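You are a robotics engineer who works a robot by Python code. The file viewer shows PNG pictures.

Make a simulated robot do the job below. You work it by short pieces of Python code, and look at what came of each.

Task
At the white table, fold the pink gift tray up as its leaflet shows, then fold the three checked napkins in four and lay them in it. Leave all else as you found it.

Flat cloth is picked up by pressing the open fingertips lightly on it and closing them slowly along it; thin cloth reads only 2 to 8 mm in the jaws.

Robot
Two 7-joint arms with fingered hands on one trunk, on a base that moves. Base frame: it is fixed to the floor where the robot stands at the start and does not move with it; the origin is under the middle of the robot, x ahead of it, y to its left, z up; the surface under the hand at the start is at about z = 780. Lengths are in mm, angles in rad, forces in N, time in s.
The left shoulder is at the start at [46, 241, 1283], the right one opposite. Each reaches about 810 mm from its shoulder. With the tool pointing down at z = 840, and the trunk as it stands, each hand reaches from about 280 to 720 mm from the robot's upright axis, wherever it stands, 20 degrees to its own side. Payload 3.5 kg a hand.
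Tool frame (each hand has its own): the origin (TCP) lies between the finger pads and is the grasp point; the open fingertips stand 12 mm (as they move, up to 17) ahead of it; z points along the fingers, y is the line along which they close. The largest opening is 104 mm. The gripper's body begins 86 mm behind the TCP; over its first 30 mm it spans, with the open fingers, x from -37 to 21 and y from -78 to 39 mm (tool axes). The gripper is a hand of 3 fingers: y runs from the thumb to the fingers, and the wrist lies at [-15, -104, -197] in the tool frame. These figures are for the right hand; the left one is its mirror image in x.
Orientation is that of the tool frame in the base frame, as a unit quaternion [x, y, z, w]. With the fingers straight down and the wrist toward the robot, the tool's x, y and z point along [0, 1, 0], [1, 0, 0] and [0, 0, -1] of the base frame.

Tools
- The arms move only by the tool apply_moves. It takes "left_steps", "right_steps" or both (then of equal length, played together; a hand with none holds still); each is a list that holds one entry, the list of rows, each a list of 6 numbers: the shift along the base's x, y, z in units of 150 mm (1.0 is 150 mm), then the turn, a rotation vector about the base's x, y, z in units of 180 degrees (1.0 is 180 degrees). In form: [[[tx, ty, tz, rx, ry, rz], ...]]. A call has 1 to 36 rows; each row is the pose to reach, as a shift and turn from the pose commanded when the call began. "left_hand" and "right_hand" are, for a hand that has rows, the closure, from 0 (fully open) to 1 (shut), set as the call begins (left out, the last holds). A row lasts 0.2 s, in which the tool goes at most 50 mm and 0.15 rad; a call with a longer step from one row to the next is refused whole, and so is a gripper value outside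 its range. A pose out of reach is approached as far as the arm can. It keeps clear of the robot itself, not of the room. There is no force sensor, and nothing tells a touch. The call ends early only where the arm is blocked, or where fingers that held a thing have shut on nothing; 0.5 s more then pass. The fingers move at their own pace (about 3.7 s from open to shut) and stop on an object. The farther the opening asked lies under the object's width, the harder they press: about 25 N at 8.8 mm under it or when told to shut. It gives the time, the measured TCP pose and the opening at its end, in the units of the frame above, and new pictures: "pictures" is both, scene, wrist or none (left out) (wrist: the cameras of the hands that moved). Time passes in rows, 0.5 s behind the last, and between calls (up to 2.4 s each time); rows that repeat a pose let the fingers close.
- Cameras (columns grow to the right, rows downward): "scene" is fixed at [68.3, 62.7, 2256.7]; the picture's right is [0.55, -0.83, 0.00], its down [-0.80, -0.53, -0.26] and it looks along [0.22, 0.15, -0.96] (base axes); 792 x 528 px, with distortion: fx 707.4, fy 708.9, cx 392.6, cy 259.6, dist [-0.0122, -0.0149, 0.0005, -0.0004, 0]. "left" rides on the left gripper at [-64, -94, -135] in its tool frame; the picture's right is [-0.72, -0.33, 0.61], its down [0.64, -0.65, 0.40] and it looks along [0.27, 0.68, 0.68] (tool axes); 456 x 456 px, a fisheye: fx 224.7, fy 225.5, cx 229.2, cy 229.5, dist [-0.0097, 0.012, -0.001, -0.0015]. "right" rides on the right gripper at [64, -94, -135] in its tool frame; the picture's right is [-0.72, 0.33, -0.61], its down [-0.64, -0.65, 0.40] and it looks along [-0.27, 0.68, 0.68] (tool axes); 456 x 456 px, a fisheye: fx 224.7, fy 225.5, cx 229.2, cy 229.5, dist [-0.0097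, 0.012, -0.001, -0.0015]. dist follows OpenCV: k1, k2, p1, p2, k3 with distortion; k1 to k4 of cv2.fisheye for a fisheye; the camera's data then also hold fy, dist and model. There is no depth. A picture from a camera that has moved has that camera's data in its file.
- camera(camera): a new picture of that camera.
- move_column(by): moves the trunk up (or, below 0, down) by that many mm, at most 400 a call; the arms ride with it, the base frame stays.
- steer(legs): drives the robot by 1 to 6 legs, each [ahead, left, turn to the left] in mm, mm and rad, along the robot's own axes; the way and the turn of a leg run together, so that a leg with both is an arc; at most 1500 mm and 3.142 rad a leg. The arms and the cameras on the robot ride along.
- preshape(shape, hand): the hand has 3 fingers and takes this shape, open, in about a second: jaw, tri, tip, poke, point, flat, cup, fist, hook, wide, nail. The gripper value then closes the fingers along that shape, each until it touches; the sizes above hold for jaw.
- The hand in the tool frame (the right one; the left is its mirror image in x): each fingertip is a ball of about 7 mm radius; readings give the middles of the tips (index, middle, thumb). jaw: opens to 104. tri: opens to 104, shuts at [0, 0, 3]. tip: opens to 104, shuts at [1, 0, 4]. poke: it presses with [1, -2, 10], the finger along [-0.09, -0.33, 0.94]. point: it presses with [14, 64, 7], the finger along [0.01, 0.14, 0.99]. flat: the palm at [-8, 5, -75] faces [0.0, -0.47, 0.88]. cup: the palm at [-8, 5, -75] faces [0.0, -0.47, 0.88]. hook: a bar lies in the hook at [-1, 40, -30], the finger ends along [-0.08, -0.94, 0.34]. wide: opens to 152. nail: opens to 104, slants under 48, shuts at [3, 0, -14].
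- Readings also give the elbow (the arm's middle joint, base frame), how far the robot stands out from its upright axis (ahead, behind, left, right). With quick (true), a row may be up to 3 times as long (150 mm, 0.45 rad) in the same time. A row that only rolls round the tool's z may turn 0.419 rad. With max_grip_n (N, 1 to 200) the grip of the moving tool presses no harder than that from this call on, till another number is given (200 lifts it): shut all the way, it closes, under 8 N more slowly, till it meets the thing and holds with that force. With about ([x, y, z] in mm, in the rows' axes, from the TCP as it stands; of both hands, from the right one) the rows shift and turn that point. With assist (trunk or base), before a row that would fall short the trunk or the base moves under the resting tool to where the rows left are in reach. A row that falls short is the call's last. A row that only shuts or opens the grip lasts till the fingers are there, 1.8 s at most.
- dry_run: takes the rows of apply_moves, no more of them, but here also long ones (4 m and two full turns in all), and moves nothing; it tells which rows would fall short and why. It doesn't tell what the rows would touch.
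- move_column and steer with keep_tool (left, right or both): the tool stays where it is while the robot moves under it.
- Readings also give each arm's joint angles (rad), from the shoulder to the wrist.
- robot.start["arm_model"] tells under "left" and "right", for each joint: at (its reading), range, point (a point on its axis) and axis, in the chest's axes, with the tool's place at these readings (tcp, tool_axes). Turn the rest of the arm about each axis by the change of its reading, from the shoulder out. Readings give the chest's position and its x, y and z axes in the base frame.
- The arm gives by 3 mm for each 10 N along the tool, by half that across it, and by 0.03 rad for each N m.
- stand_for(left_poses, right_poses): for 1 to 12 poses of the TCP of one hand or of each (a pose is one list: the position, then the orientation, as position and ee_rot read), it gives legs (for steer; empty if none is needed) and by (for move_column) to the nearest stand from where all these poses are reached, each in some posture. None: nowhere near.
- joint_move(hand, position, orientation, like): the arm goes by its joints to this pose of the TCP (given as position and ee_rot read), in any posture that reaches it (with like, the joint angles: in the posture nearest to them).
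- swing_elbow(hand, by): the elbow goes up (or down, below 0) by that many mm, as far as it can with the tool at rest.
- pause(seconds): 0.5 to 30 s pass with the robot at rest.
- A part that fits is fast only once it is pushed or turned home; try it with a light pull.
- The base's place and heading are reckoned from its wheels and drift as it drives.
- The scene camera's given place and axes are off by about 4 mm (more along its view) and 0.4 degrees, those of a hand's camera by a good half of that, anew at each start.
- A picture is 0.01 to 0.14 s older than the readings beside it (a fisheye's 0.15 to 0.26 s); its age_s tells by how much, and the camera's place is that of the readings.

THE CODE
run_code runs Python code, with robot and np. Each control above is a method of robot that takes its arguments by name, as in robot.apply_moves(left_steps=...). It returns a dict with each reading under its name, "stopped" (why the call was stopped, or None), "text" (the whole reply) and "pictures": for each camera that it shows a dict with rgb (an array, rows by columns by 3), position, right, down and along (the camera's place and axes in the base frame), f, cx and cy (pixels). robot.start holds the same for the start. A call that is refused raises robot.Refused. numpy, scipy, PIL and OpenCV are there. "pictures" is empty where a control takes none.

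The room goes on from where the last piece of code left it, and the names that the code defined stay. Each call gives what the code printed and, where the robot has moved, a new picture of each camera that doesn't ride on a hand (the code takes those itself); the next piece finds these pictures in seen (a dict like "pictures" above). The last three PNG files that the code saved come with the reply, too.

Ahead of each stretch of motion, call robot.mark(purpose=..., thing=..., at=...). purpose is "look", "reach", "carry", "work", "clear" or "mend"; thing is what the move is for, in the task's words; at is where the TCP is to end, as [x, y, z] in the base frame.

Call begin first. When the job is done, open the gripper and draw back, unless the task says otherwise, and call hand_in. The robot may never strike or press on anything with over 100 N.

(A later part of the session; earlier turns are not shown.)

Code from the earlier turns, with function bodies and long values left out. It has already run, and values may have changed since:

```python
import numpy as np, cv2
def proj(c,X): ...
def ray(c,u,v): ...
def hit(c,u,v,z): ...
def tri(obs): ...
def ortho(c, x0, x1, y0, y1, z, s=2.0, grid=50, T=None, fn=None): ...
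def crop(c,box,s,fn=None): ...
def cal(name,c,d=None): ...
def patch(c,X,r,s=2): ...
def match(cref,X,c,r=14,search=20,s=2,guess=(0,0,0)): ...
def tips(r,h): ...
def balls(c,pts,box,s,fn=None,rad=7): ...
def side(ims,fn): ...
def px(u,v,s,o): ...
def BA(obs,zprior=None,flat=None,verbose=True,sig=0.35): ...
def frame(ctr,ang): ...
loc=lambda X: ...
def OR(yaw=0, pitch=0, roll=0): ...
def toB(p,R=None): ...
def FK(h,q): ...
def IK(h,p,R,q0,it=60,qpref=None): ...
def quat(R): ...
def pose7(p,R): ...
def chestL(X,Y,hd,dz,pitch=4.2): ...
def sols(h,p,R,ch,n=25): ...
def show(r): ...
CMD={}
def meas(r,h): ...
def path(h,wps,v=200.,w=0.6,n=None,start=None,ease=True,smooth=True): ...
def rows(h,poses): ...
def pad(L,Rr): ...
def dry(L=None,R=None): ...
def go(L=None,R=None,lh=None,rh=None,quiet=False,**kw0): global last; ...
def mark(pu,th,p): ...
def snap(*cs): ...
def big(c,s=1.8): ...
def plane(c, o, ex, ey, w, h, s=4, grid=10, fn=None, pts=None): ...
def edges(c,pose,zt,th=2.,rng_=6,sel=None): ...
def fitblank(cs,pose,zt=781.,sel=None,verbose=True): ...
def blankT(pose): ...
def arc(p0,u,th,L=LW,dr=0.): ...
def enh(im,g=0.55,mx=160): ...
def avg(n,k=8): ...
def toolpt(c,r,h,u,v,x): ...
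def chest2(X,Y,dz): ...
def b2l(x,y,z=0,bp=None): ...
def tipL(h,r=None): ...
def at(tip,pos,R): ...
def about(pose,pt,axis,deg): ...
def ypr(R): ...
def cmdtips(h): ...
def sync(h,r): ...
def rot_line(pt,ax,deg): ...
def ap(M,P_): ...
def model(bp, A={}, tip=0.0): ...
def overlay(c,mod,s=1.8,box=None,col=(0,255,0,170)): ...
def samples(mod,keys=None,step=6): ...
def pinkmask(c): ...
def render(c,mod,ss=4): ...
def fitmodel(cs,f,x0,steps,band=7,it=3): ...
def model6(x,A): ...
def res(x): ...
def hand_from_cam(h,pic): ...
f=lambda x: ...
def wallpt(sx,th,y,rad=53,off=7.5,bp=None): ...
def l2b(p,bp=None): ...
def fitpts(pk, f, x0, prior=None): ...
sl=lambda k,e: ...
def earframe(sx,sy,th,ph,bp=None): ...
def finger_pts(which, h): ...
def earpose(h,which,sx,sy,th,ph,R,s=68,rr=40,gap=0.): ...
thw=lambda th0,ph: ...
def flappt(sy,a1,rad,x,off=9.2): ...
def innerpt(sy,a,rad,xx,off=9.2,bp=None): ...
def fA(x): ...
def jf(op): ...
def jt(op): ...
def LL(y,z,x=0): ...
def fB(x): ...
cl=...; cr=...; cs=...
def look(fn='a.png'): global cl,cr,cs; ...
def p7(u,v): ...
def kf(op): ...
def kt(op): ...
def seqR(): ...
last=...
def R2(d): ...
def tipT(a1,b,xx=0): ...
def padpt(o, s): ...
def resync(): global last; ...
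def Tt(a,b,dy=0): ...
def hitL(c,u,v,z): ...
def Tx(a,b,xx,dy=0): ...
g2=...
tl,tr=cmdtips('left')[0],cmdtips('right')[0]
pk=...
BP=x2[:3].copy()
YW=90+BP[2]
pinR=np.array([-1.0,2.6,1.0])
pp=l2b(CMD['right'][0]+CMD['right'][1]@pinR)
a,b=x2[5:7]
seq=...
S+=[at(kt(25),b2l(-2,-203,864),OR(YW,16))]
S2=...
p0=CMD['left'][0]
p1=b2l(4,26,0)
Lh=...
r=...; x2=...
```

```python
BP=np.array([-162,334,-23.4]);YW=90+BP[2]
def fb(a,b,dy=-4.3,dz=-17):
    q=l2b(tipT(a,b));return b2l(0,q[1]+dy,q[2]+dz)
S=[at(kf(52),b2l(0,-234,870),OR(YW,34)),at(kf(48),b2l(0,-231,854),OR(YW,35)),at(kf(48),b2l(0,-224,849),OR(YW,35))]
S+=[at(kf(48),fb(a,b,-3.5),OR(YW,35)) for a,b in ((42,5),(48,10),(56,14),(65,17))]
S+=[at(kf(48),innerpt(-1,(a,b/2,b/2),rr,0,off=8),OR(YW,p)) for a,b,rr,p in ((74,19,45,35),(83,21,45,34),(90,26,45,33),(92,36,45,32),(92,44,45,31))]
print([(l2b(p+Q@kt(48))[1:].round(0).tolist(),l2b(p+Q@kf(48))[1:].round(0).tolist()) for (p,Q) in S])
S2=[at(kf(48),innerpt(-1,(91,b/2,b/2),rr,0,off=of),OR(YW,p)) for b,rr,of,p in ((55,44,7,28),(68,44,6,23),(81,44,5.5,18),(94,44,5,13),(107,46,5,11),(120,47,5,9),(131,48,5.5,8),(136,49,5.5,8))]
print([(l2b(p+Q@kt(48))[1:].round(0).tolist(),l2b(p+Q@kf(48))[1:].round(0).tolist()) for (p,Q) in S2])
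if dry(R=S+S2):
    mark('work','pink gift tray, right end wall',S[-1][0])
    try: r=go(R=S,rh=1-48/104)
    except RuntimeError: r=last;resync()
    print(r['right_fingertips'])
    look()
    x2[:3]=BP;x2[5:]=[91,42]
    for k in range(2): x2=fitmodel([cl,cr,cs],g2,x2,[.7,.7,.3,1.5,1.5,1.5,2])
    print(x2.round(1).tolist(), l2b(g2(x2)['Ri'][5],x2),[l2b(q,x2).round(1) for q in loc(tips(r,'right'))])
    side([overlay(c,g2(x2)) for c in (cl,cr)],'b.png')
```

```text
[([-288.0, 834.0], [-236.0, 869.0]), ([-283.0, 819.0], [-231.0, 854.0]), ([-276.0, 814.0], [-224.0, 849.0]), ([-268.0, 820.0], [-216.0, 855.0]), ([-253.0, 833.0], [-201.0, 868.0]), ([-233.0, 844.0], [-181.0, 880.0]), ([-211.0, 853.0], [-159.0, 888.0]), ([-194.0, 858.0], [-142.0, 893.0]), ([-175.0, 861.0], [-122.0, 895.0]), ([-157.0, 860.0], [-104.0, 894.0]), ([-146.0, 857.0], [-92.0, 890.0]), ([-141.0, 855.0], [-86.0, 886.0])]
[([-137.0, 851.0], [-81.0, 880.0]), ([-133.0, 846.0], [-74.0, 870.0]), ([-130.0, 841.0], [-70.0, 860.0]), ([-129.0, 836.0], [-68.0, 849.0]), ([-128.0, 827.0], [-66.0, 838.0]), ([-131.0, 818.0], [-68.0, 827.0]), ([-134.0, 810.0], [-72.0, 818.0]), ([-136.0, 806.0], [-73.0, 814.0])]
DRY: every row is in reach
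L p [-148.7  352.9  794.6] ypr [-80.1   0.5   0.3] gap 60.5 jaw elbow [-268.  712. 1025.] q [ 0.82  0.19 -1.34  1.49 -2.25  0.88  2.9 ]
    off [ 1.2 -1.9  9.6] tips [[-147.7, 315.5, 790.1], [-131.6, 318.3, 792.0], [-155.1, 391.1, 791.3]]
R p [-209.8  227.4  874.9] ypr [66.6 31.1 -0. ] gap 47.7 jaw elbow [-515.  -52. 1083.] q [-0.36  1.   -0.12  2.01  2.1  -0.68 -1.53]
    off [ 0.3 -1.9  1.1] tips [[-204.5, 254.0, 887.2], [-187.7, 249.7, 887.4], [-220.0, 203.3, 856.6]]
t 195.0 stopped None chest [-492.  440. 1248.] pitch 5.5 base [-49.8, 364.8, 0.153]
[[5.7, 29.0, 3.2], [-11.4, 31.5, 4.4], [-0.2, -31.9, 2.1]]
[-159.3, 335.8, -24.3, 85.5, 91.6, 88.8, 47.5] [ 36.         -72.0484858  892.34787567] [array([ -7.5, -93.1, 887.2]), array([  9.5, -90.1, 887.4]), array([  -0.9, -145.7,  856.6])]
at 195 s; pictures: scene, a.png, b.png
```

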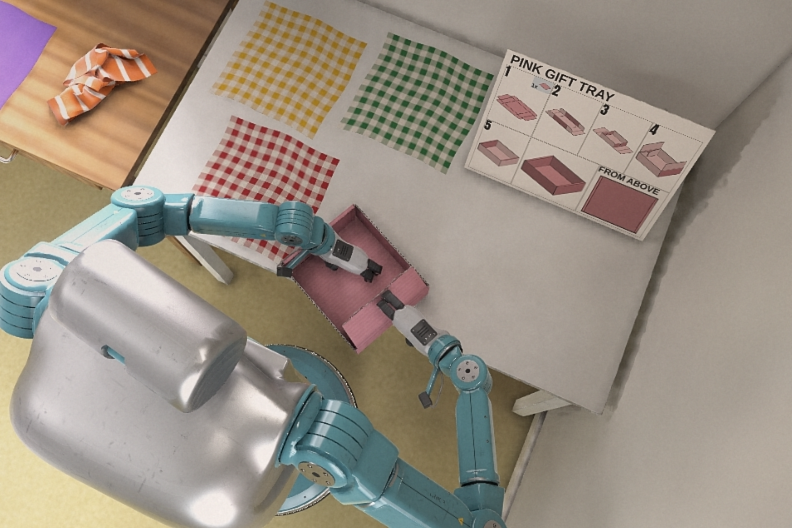

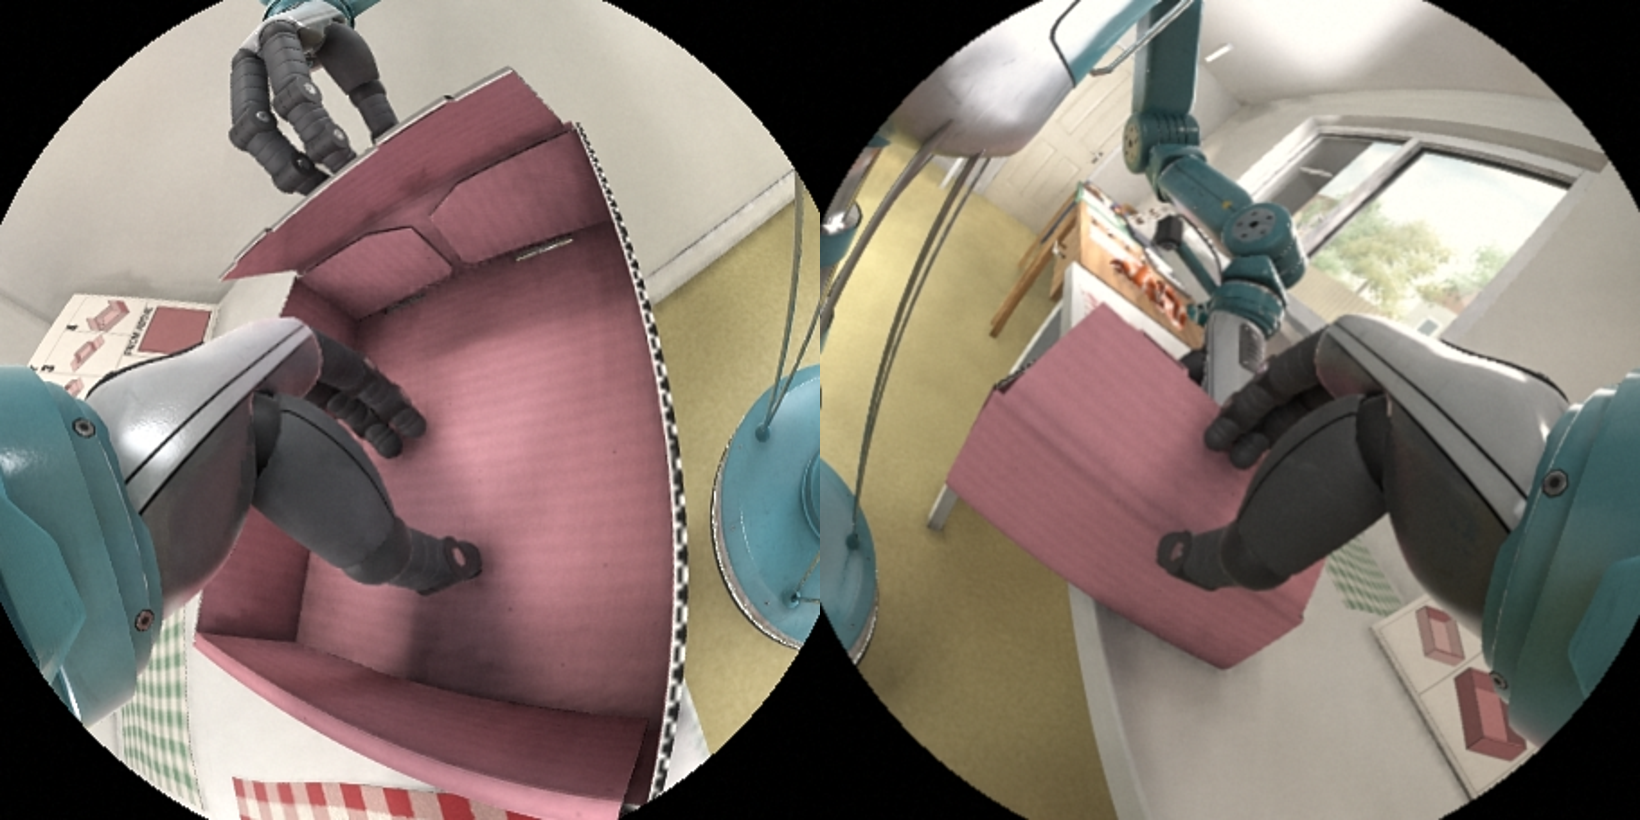

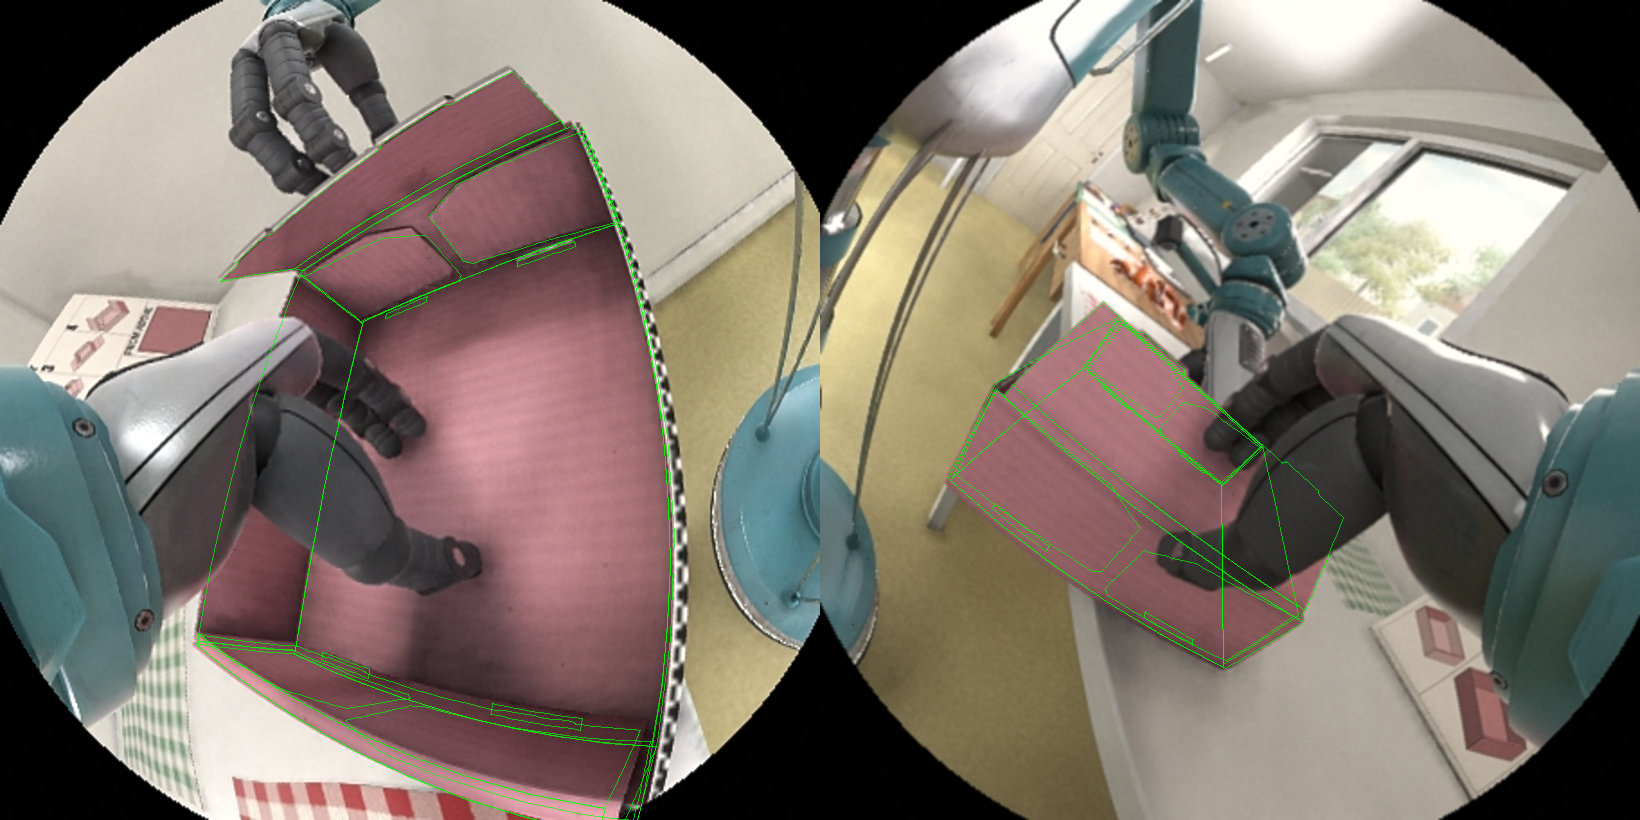

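```python
BP=np.array([-161.2,334.6,-23.7]);YW=90+BP[2]
S2=[at(kf(48),innerpt(-1,(91,b/2,b/2),rr,0,off=of),OR(YW,p)) for b,rr,of,p in ((52,45,7,29),(64,45,6.5,24),(78,45,5.5,19),(92,45,5,14),(105,46.5,5,11),(118,47.5,5,9),(130,48.5,5,8),(137,49,5,8))]
if dry(R=S2):
    mark('work','pink gift tray: roll the right inner wall over the ears',S2[-1][0])
    try: r=go(R=S2)
    except RuntimeError: r=last;resync()
    print(r['right_fingertips'])
    look()
    x2[:3]=BP;x2[5:]=[90,135]
    print([l2b(q,x2).round(1) for q in loc(tips(r,'right'))])
    side([overlay(c,g2(x2)) for c in (cl,cr)],'b.png')
```

```text
DRY: every row is in reach
L p [-148.8  353.5  794.3] ypr [-80.1   0.1   0.5] gap 59.2 jaw elbow [-267.  711. 1025.] q [ 0.83  0.19 -1.35  1.49 -2.25  0.89  2.9 ]
    off [ 1.1 -1.3  9.3] tips [[-148.5, 316.7, 790.2], [-131.7, 318.4, 790.0], [-155.2, 391.1, 791.4]]
R p [-205.3  238.9  814.9] ypr [66.4  8.3 -0.3] gap 48.9 jaw elbow [-452.  -54. 1082.] q [ 0.05  1.05 -0.61  2.06  1.27 -0.63 -0.7 ]
    off [0.7 0.2 2.6] tips [[-198.0, 271.0, 815.9], [-182.6, 264.6, 815.4], [-217.6, 210.2, 808.2]]
t 197.1 stopped None chest [-492.  441. 1248.] pitch 5.5 base [-49.8, 364.8, 0.153]
[[6.1, 32.1, 3.6], [-10.5, 32.4, 4.2], [-0.2, -31.9, 2.1]]
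[array([ -8.1, -73.1, 815.9]), array([  8.5, -72.7, 815.4]), array([  -1.7, -136.6,  808.2])]
at 197 s; pictures: scene, a.png, b.png
```

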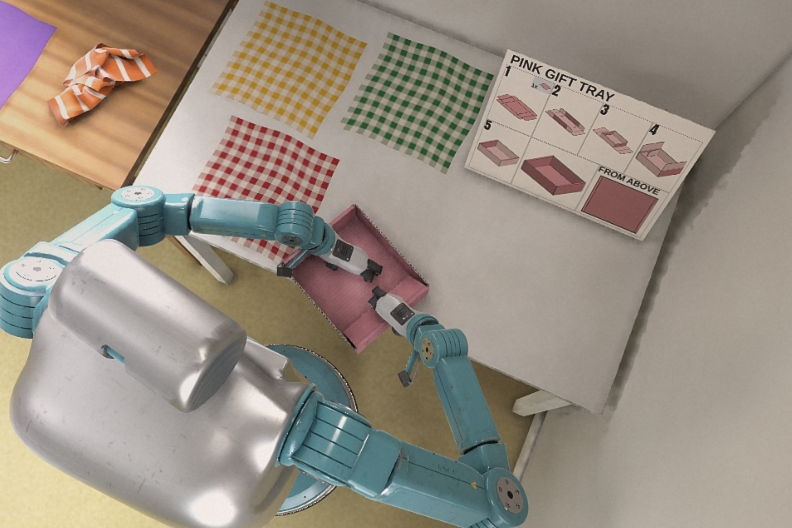

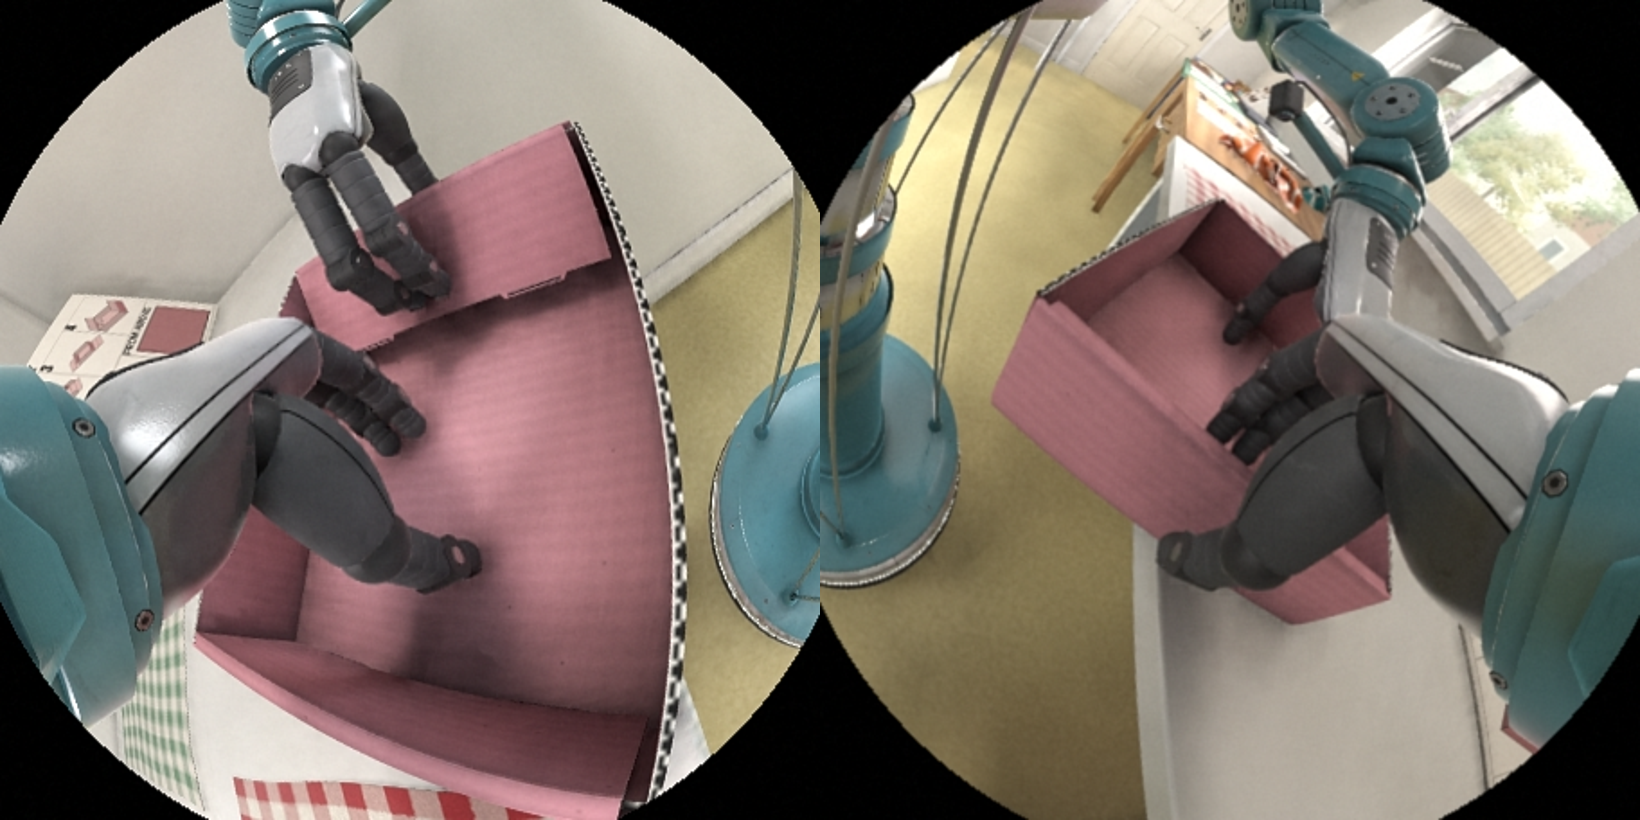

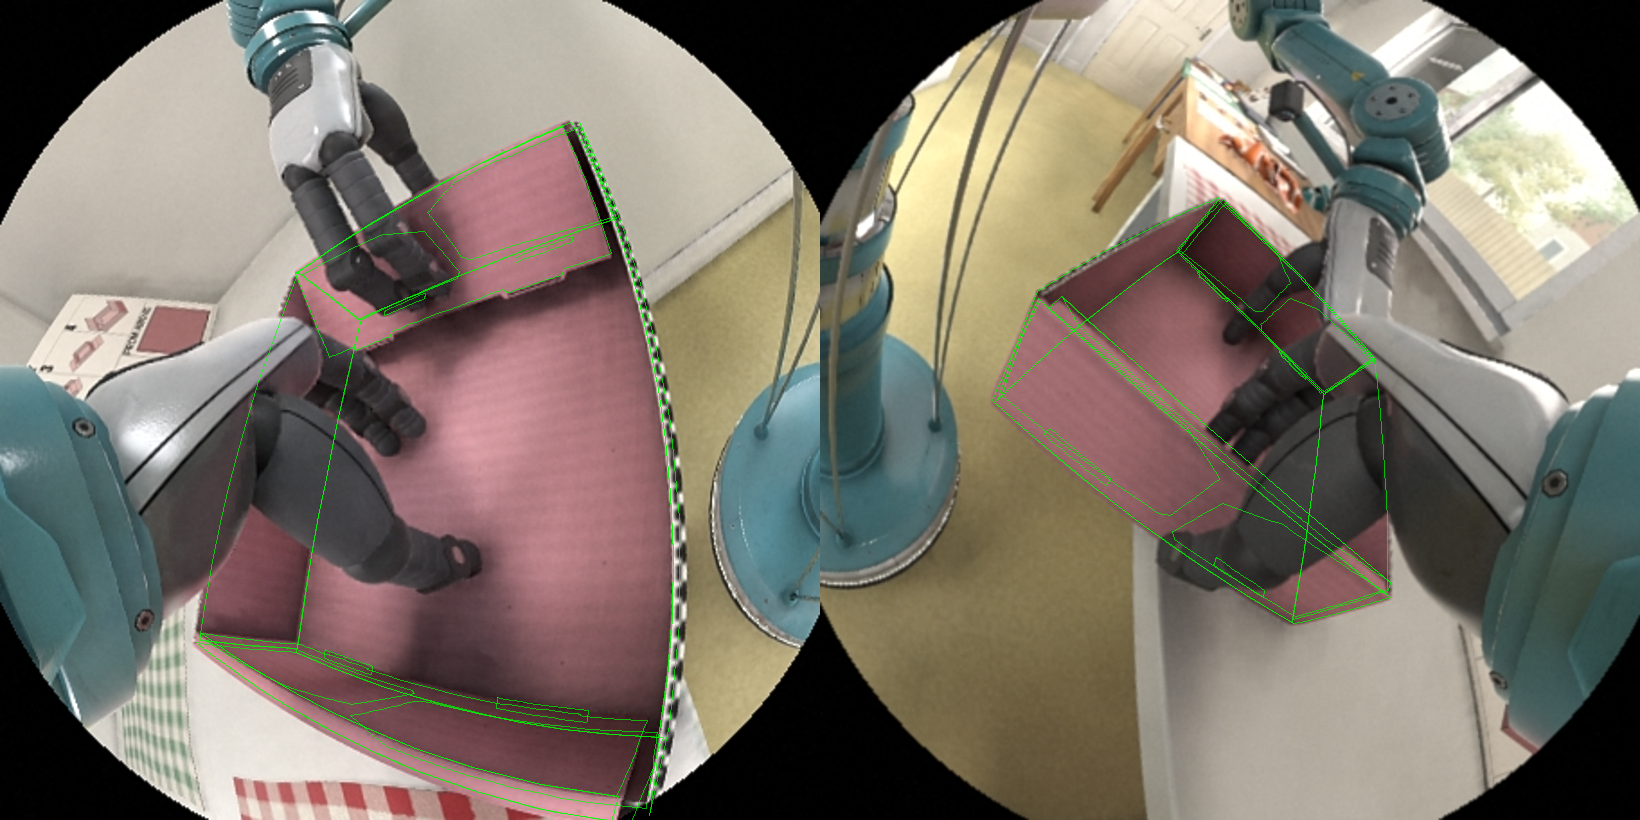

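```python
rowsB=[(-76,807,4,42.4),(-79.5,802.5,0,36.8),(-83,799,-4.5,31.2),(-87,797,-9,25.6),(-92,795.5,-13,20),(-98,794.5,-17,14.4),(-102.5,794,-19,9),(-103,794,-19,8),(-103,794,-19,8),(-103,794,-19,8)]
S=[at(kf(o),b2l(0,y,z),OR(YW,p)) for y,z,p,o in rowsB]
th=S[-1][0]+S[-1][1]@kt(7)
S3=[at(kt(7),th+[0,0,dz],OR(YW,p)) for dz,p in ((-2,-21),(-4,-24),(-5,-25),(-5,-25))]
print([(l2b(p+Q@kt(o[3]))[1:].round(0).tolist()) for (p,Q),o in zip(S,rowsB)])
if dry(R=S+S3):
    mark('work','pink gift tray: press the right inner wall out against the ears',S[-1][0])
    try: r=go(R=S,rh=1)
    except RuntimeError: r=last;resync()
    print(r['right_fingertips'])
    look();look()
    x2[5:]=[90,180]
    print([l2b(q,x2).round(1) for q in cmdtips('right')[0]])
    side([overlay(c,g2(x2)) for c in (cl,cr)],'b.png')
    c2=dict(cl);c2['rgb']=(255*(cl['rgb']/255.)**0.6).astype(np.uint8);crop(c2,(150,50,370,210),6,'c.png')
```

```text
[[-133.0, 804.0], [-131.0, 804.0], [-129.0, 804.0], [-127.0, 804.0], [-126.0, 804.0], [-126.0, 804.0], [-125.0, 803.0], [-124.0, 802.0], [-124.0, 802.0], [-124.0, 802.0]]
DRY: every row is in reach
L p [-149.   353.1  794.2] ypr [-80.2   0.3   0.4] gap 59.1 jaw elbow [-268.  711. 1025.] q [ 0.82  0.19 -1.35  1.49 -2.25  0.88  2.9 ]
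    off [ 0.9 -1.8  9.2] tips [[-148.3, 315.4, 790.2], [-131.9, 317.8, 790.1], [-155.3, 390.6, 791.1]]
R p [-207.8  232.9  803.9] ypr [ 66.3 -18.7  -0.2] gap 33.7 jaw elbow [-399.  -10. 1039.] q [ 0.32  0.84 -0.77  2.08  0.83 -1.28 -0.28]
    off [0.9 0.1 2.5] tips [[-201.9, 261.2, 790.4], [-186.3, 255.5, 789.6], [-213.5, 219.6, 806.0]]
t 199.6 stopped None chest [-492.  441. 1248.] pitch 5.5 base [-49.8, 364.8, 0.153]
[[6.1, 31.1, 3.7], [-10.5, 32.4, 4.2], [-0.1, -14.4, 2.7]]
[array([ -8.2, -84.3, 788. ]), array([  9.2, -83.5, 788. ]), array([  -2.4, -127.3,  803. ])]
at 200 s; pictures: scene, a.png, b.png, c.png
```

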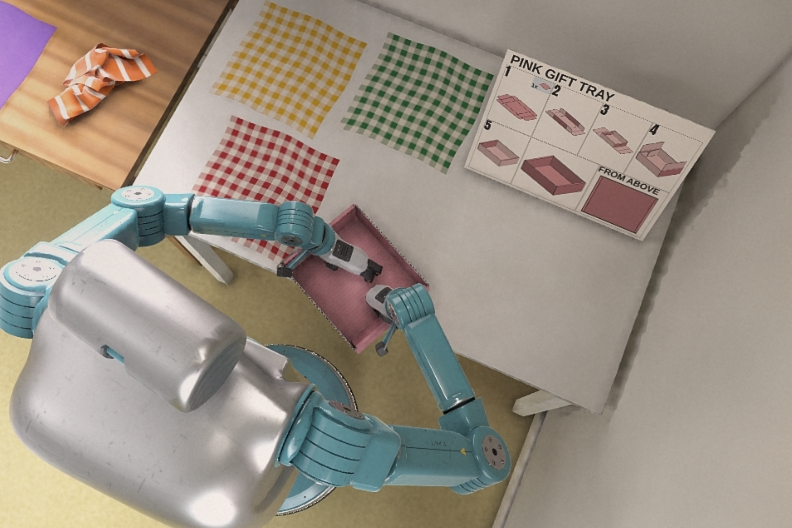

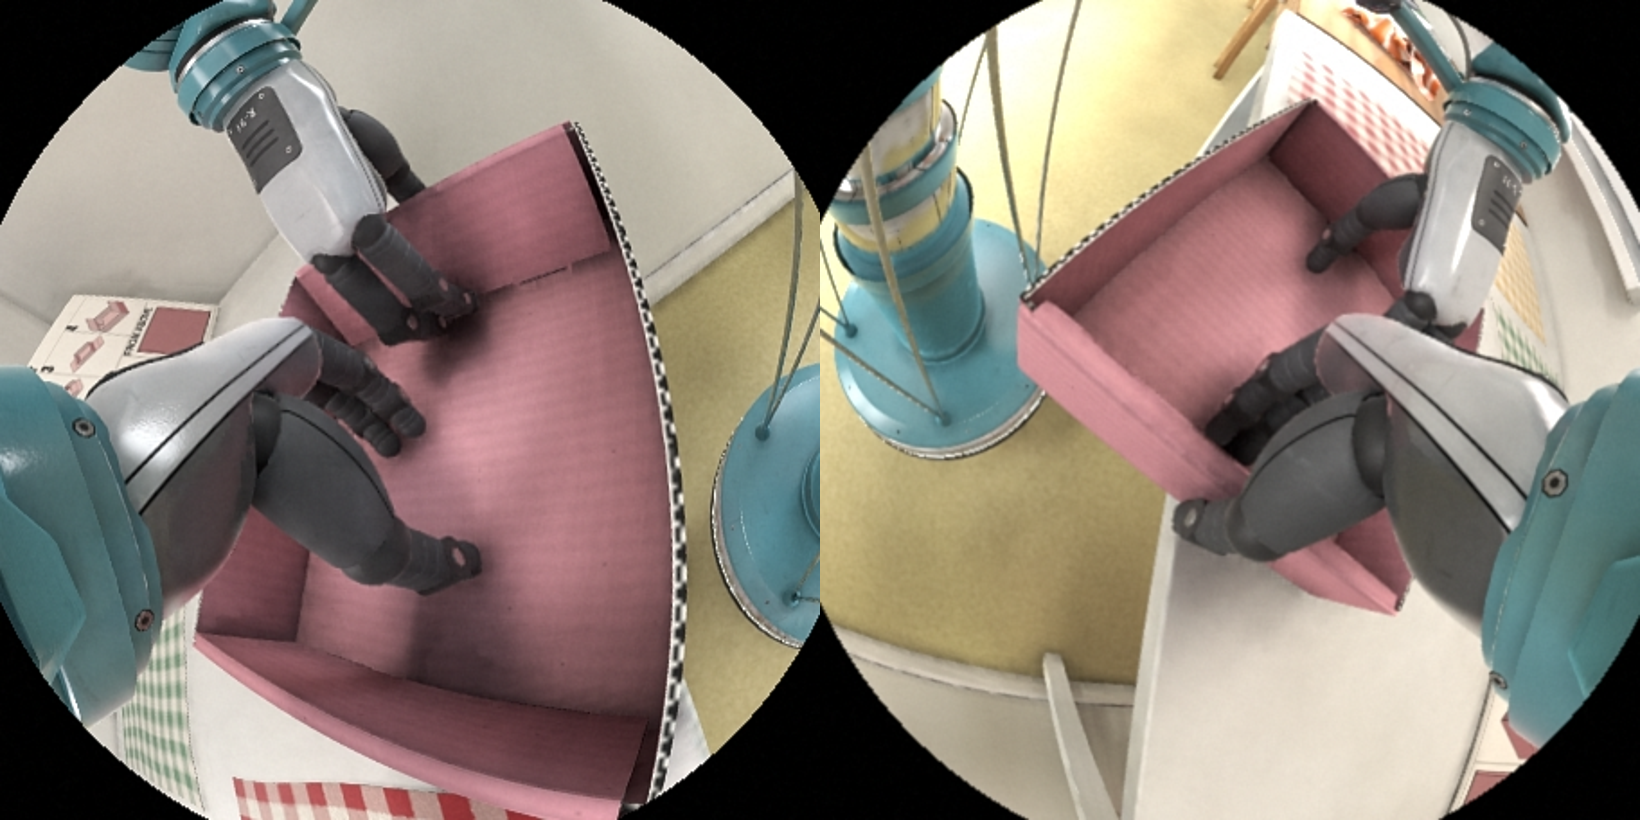

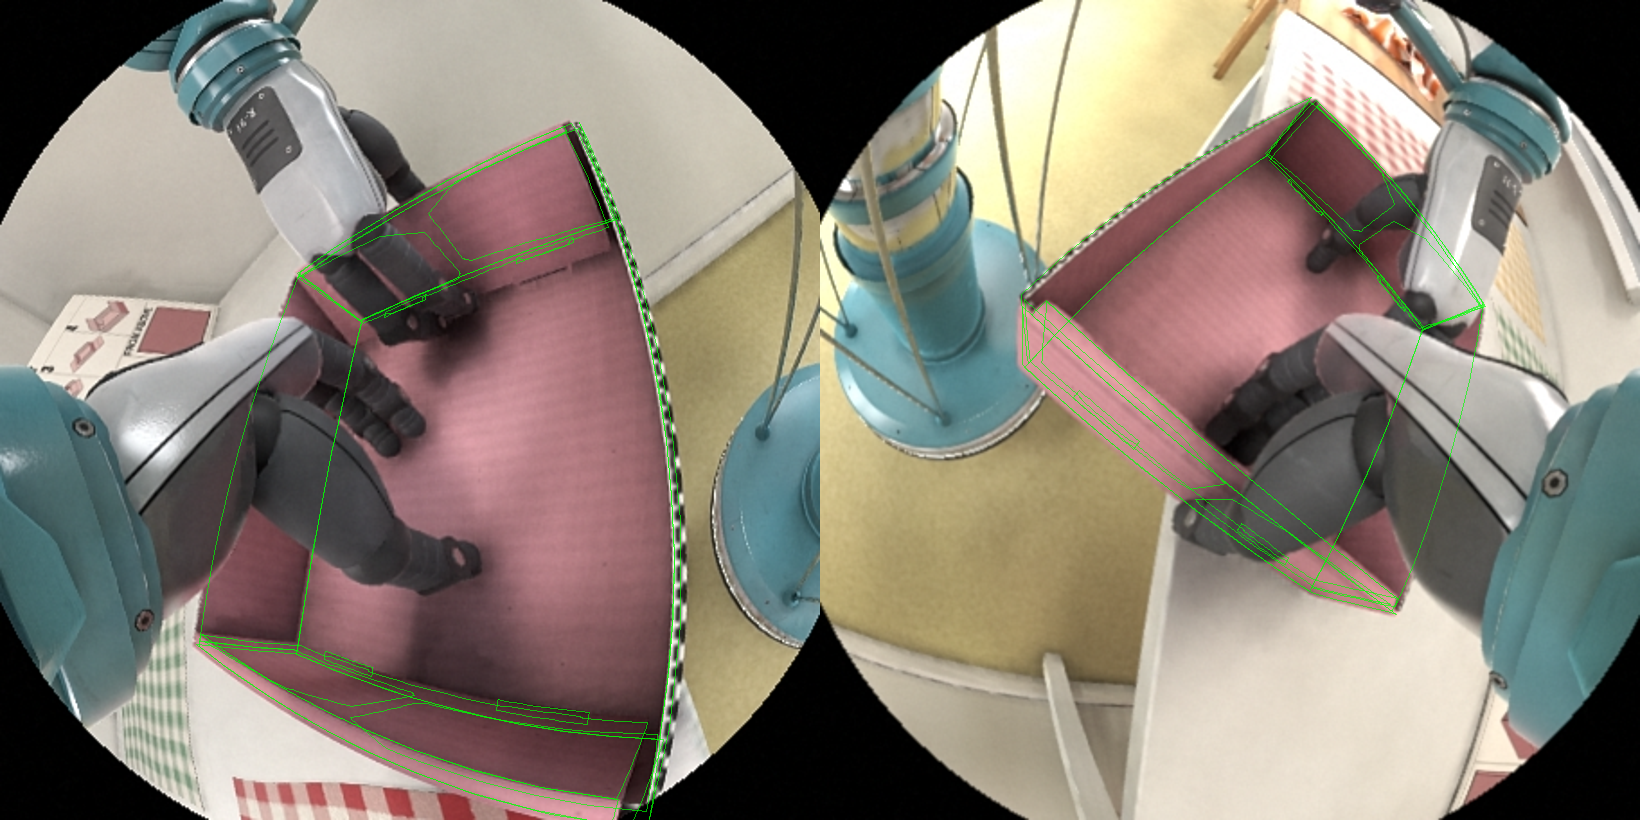

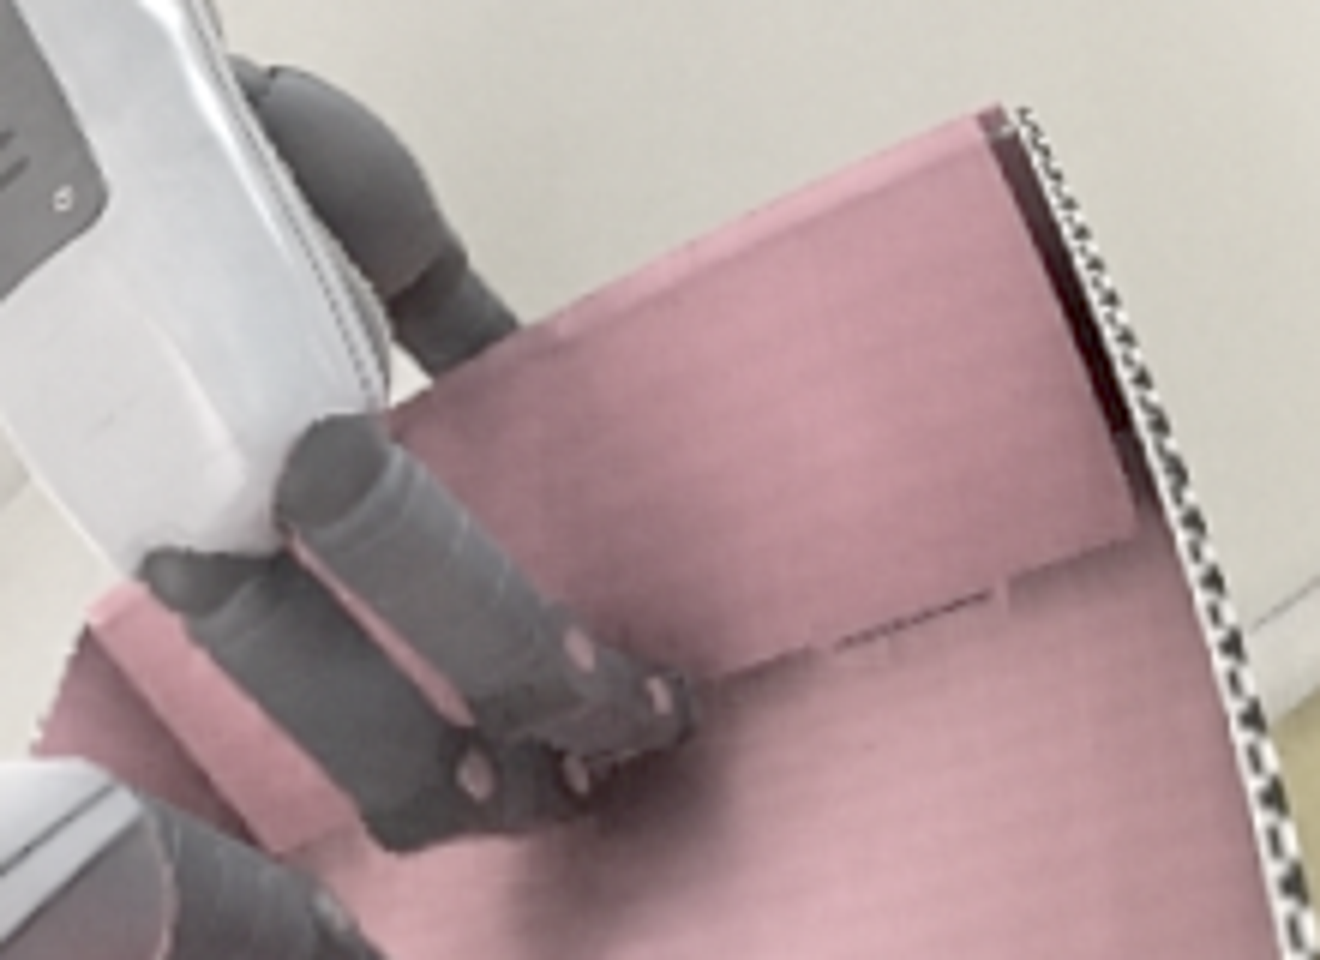

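```python
p0,R0=CMD['right']
S=[(p0+[0,0,3],R0),(p0+[0,0,6],R0),(p0+[0,0,6],R0),(p0+[0,0,6],R0)]
mark('work','pink gift tray: press the right inner wall out against the ears',S[-1][0])
try: r=go(R=S,rh=1)
except RuntimeError: r=last;resync()
print(r['right_fingertips'])
look();look()
print([l2b(q,x2).round(1) for q in cmdtips('right')[0]])
c2=dict(cl);c2['rgb']=(255*(cl['rgb']/255.)**0.6).astype(np.uint8);crop(c2,(150,50,370,210),6,'c.png')
```

```text
L p [-148.6  352.7  794.2] ypr [-80.1   0.3   0.4] gap 58.9 jaw elbow [-267.  711. 1025.] q [ 0.82  0.19 -1.35  1.49 -2.26  0.88  2.9 ]
    off [ 1.3 -2.1  9.2] tips [[-147.9, 315.1, 790.2], [-130.6, 317.7, 791.6], [-154.9, 391.4, 790.9]]
R p [-208.3  231.   806.2] ypr [ 66.4 -18.9  -0.2] gap 31.4 jaw elbow [-399.  -11. 1040.] q [ 0.32  0.84 -0.77  2.09  0.83 -1.29 -0.28]
    off [ 0.3 -1.8 -1.2] tips [[-203.2, 257.4, 793.3], [-187.2, 251.4, 793.0], [-213.3, 220.3, 807.7]]
t 200.9 stopped None chest [-492.  440. 1248.] pitch 5.5 base [-49.9, 364.8, 0.153]
[[5.9, 29.0, 3.7], [-11.2, 30.0, 3.7], [0.3, -11.6, 2.4]]
[array([ -7.7, -86.2, 794. ]), array([  8.8, -85.7, 794. ]), array([  -2.3, -124.1,  810. ])]
at 201 s; pictures: scene, a.png, c.png
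```

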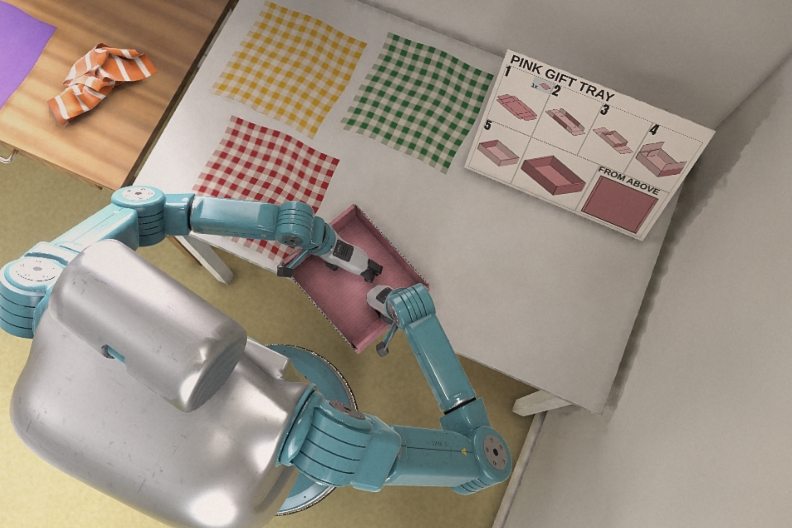

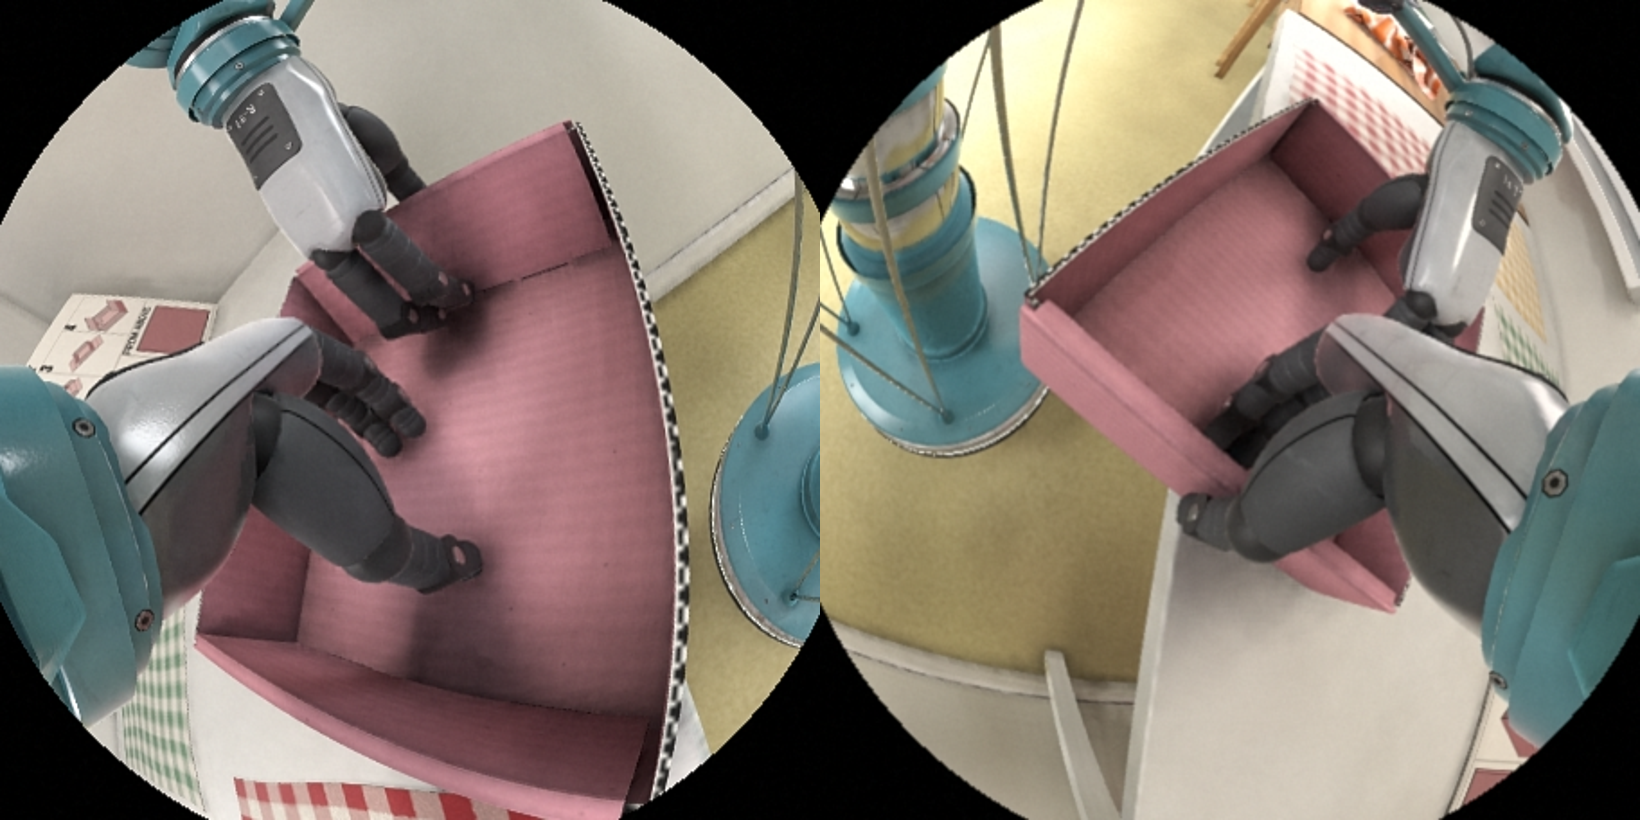

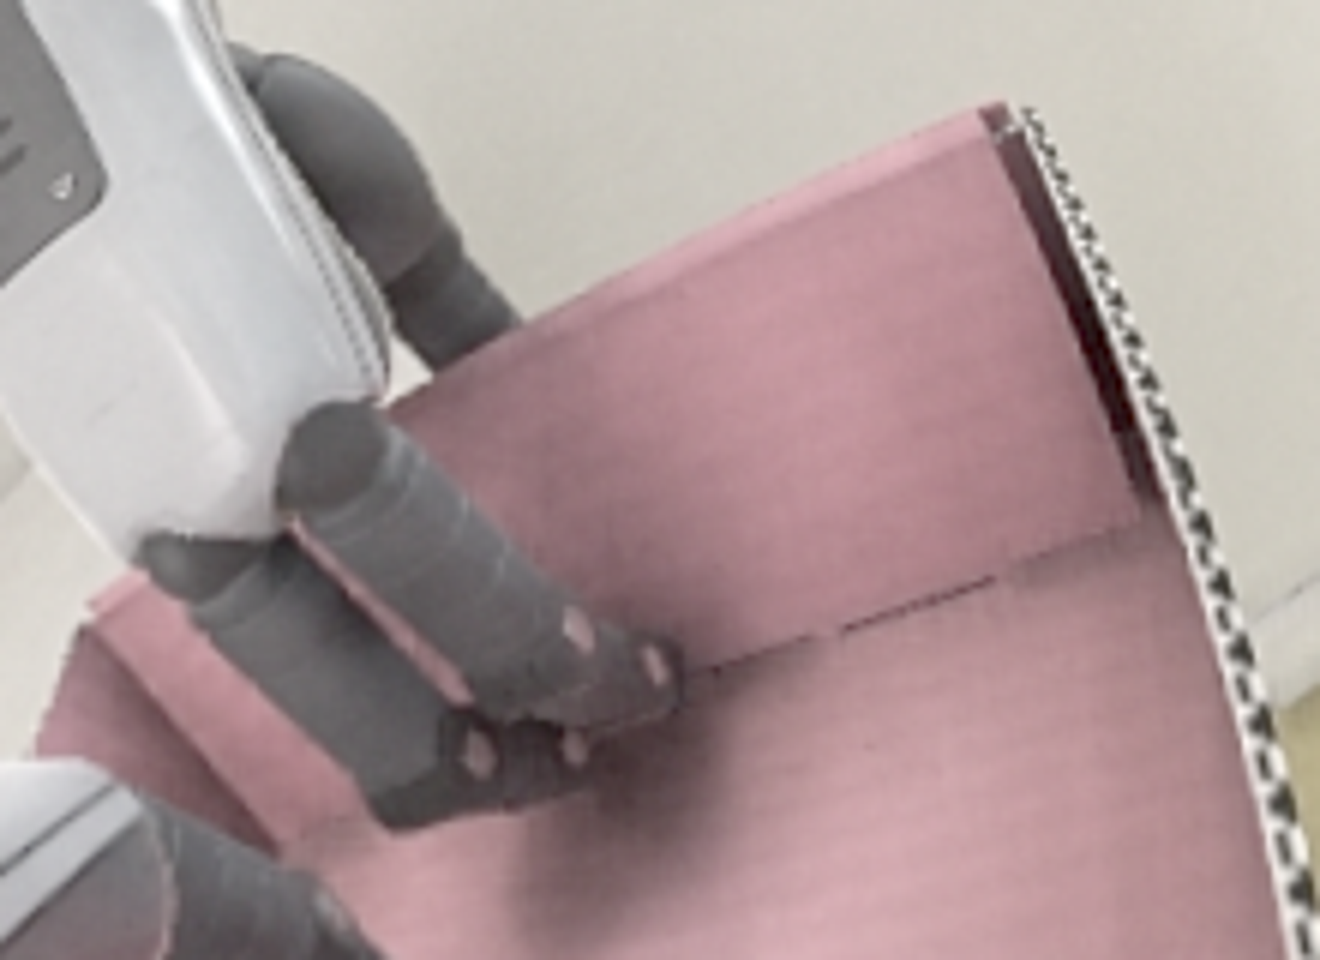

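```python
p0,R0=CMD['right']
ft=np.array([-2.6,29.5,3.7]);f0=l2b(p0+R0@ft);print(f0)
S=[at(ft,b2l(f0[0],f0[1]+dy,f0[2]+dz),OR(YW,p)) for dy,dz,p in ((-1.5,1.5,-16),(-3.5,3,-13),(-5.5,4,-11),(-7,4,-10),(-7,4,-10),(-7,4,-10))]
if dry(R=S):
    mark('work','pink gift tray: press the right inner wall out against the ears',S[-1][0])
    try: r=go(R=S,rh=1,max_grip_n=40)
    except RuntimeError: r=last;resync()
    print(r['right_fingertips'])
    look();look()
    print([l2b(q,x2).round(1) for q in cmdtips('right')[0]])
    c2=dict(cl);c2['rgb']=(255*(cl['rgb']/255.)**0.6).astype(np.uint8);crop(c2,(150,50,370,210),6,'c.png')
```

```text
[ 1.00000000e-01 -8.55993396e+01  7.94325758e+02]
DRY: every row is in reach
L p [-149.1  351.2  794.7] ypr [-80.1   0.3   0.3] gap 59.2 jaw elbow [-267.  710. 1025.] q [ 0.83  0.19 -1.34  1.49 -2.25  0.88  2.9 ]
    off [ 0.8 -3.7  9.7] tips [[-148.4, 313.5, 790.7], [-132.3, 315.7, 791.2], [-155.6, 387.4, 791.6]]
R p [-212.2  221.7  806.3] ypr [ 66.2 -10.2  -0.3] gap 21.8 jaw elbow [-425.  -37. 1062.] q [ 0.2   0.96 -0.69  2.11  0.94 -1.05 -0.37]
    off [-0.  -3.1 -0.8] tips [[-208.8, 241.4, 800.2], [-194.4, 236.1, 800.9], [-213.8, 218.9, 807.7]]
t 202.6 stopped None chest [-492.  440. 1248.] pitch 5.5 base [-49.9, 364.7, 0.153]
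[[4.9, 20.1, 2.6], [-10.4, 21.0, 1.8], [0.4, -3.4, -0.8]]
[array([  -8.6, -105.1,  803. ]), array([   7.6, -103.7,  803. ]), array([  -2.5, -123.2,  808. ])]
at 203 s; pictures: scene, a.png, c.png
```

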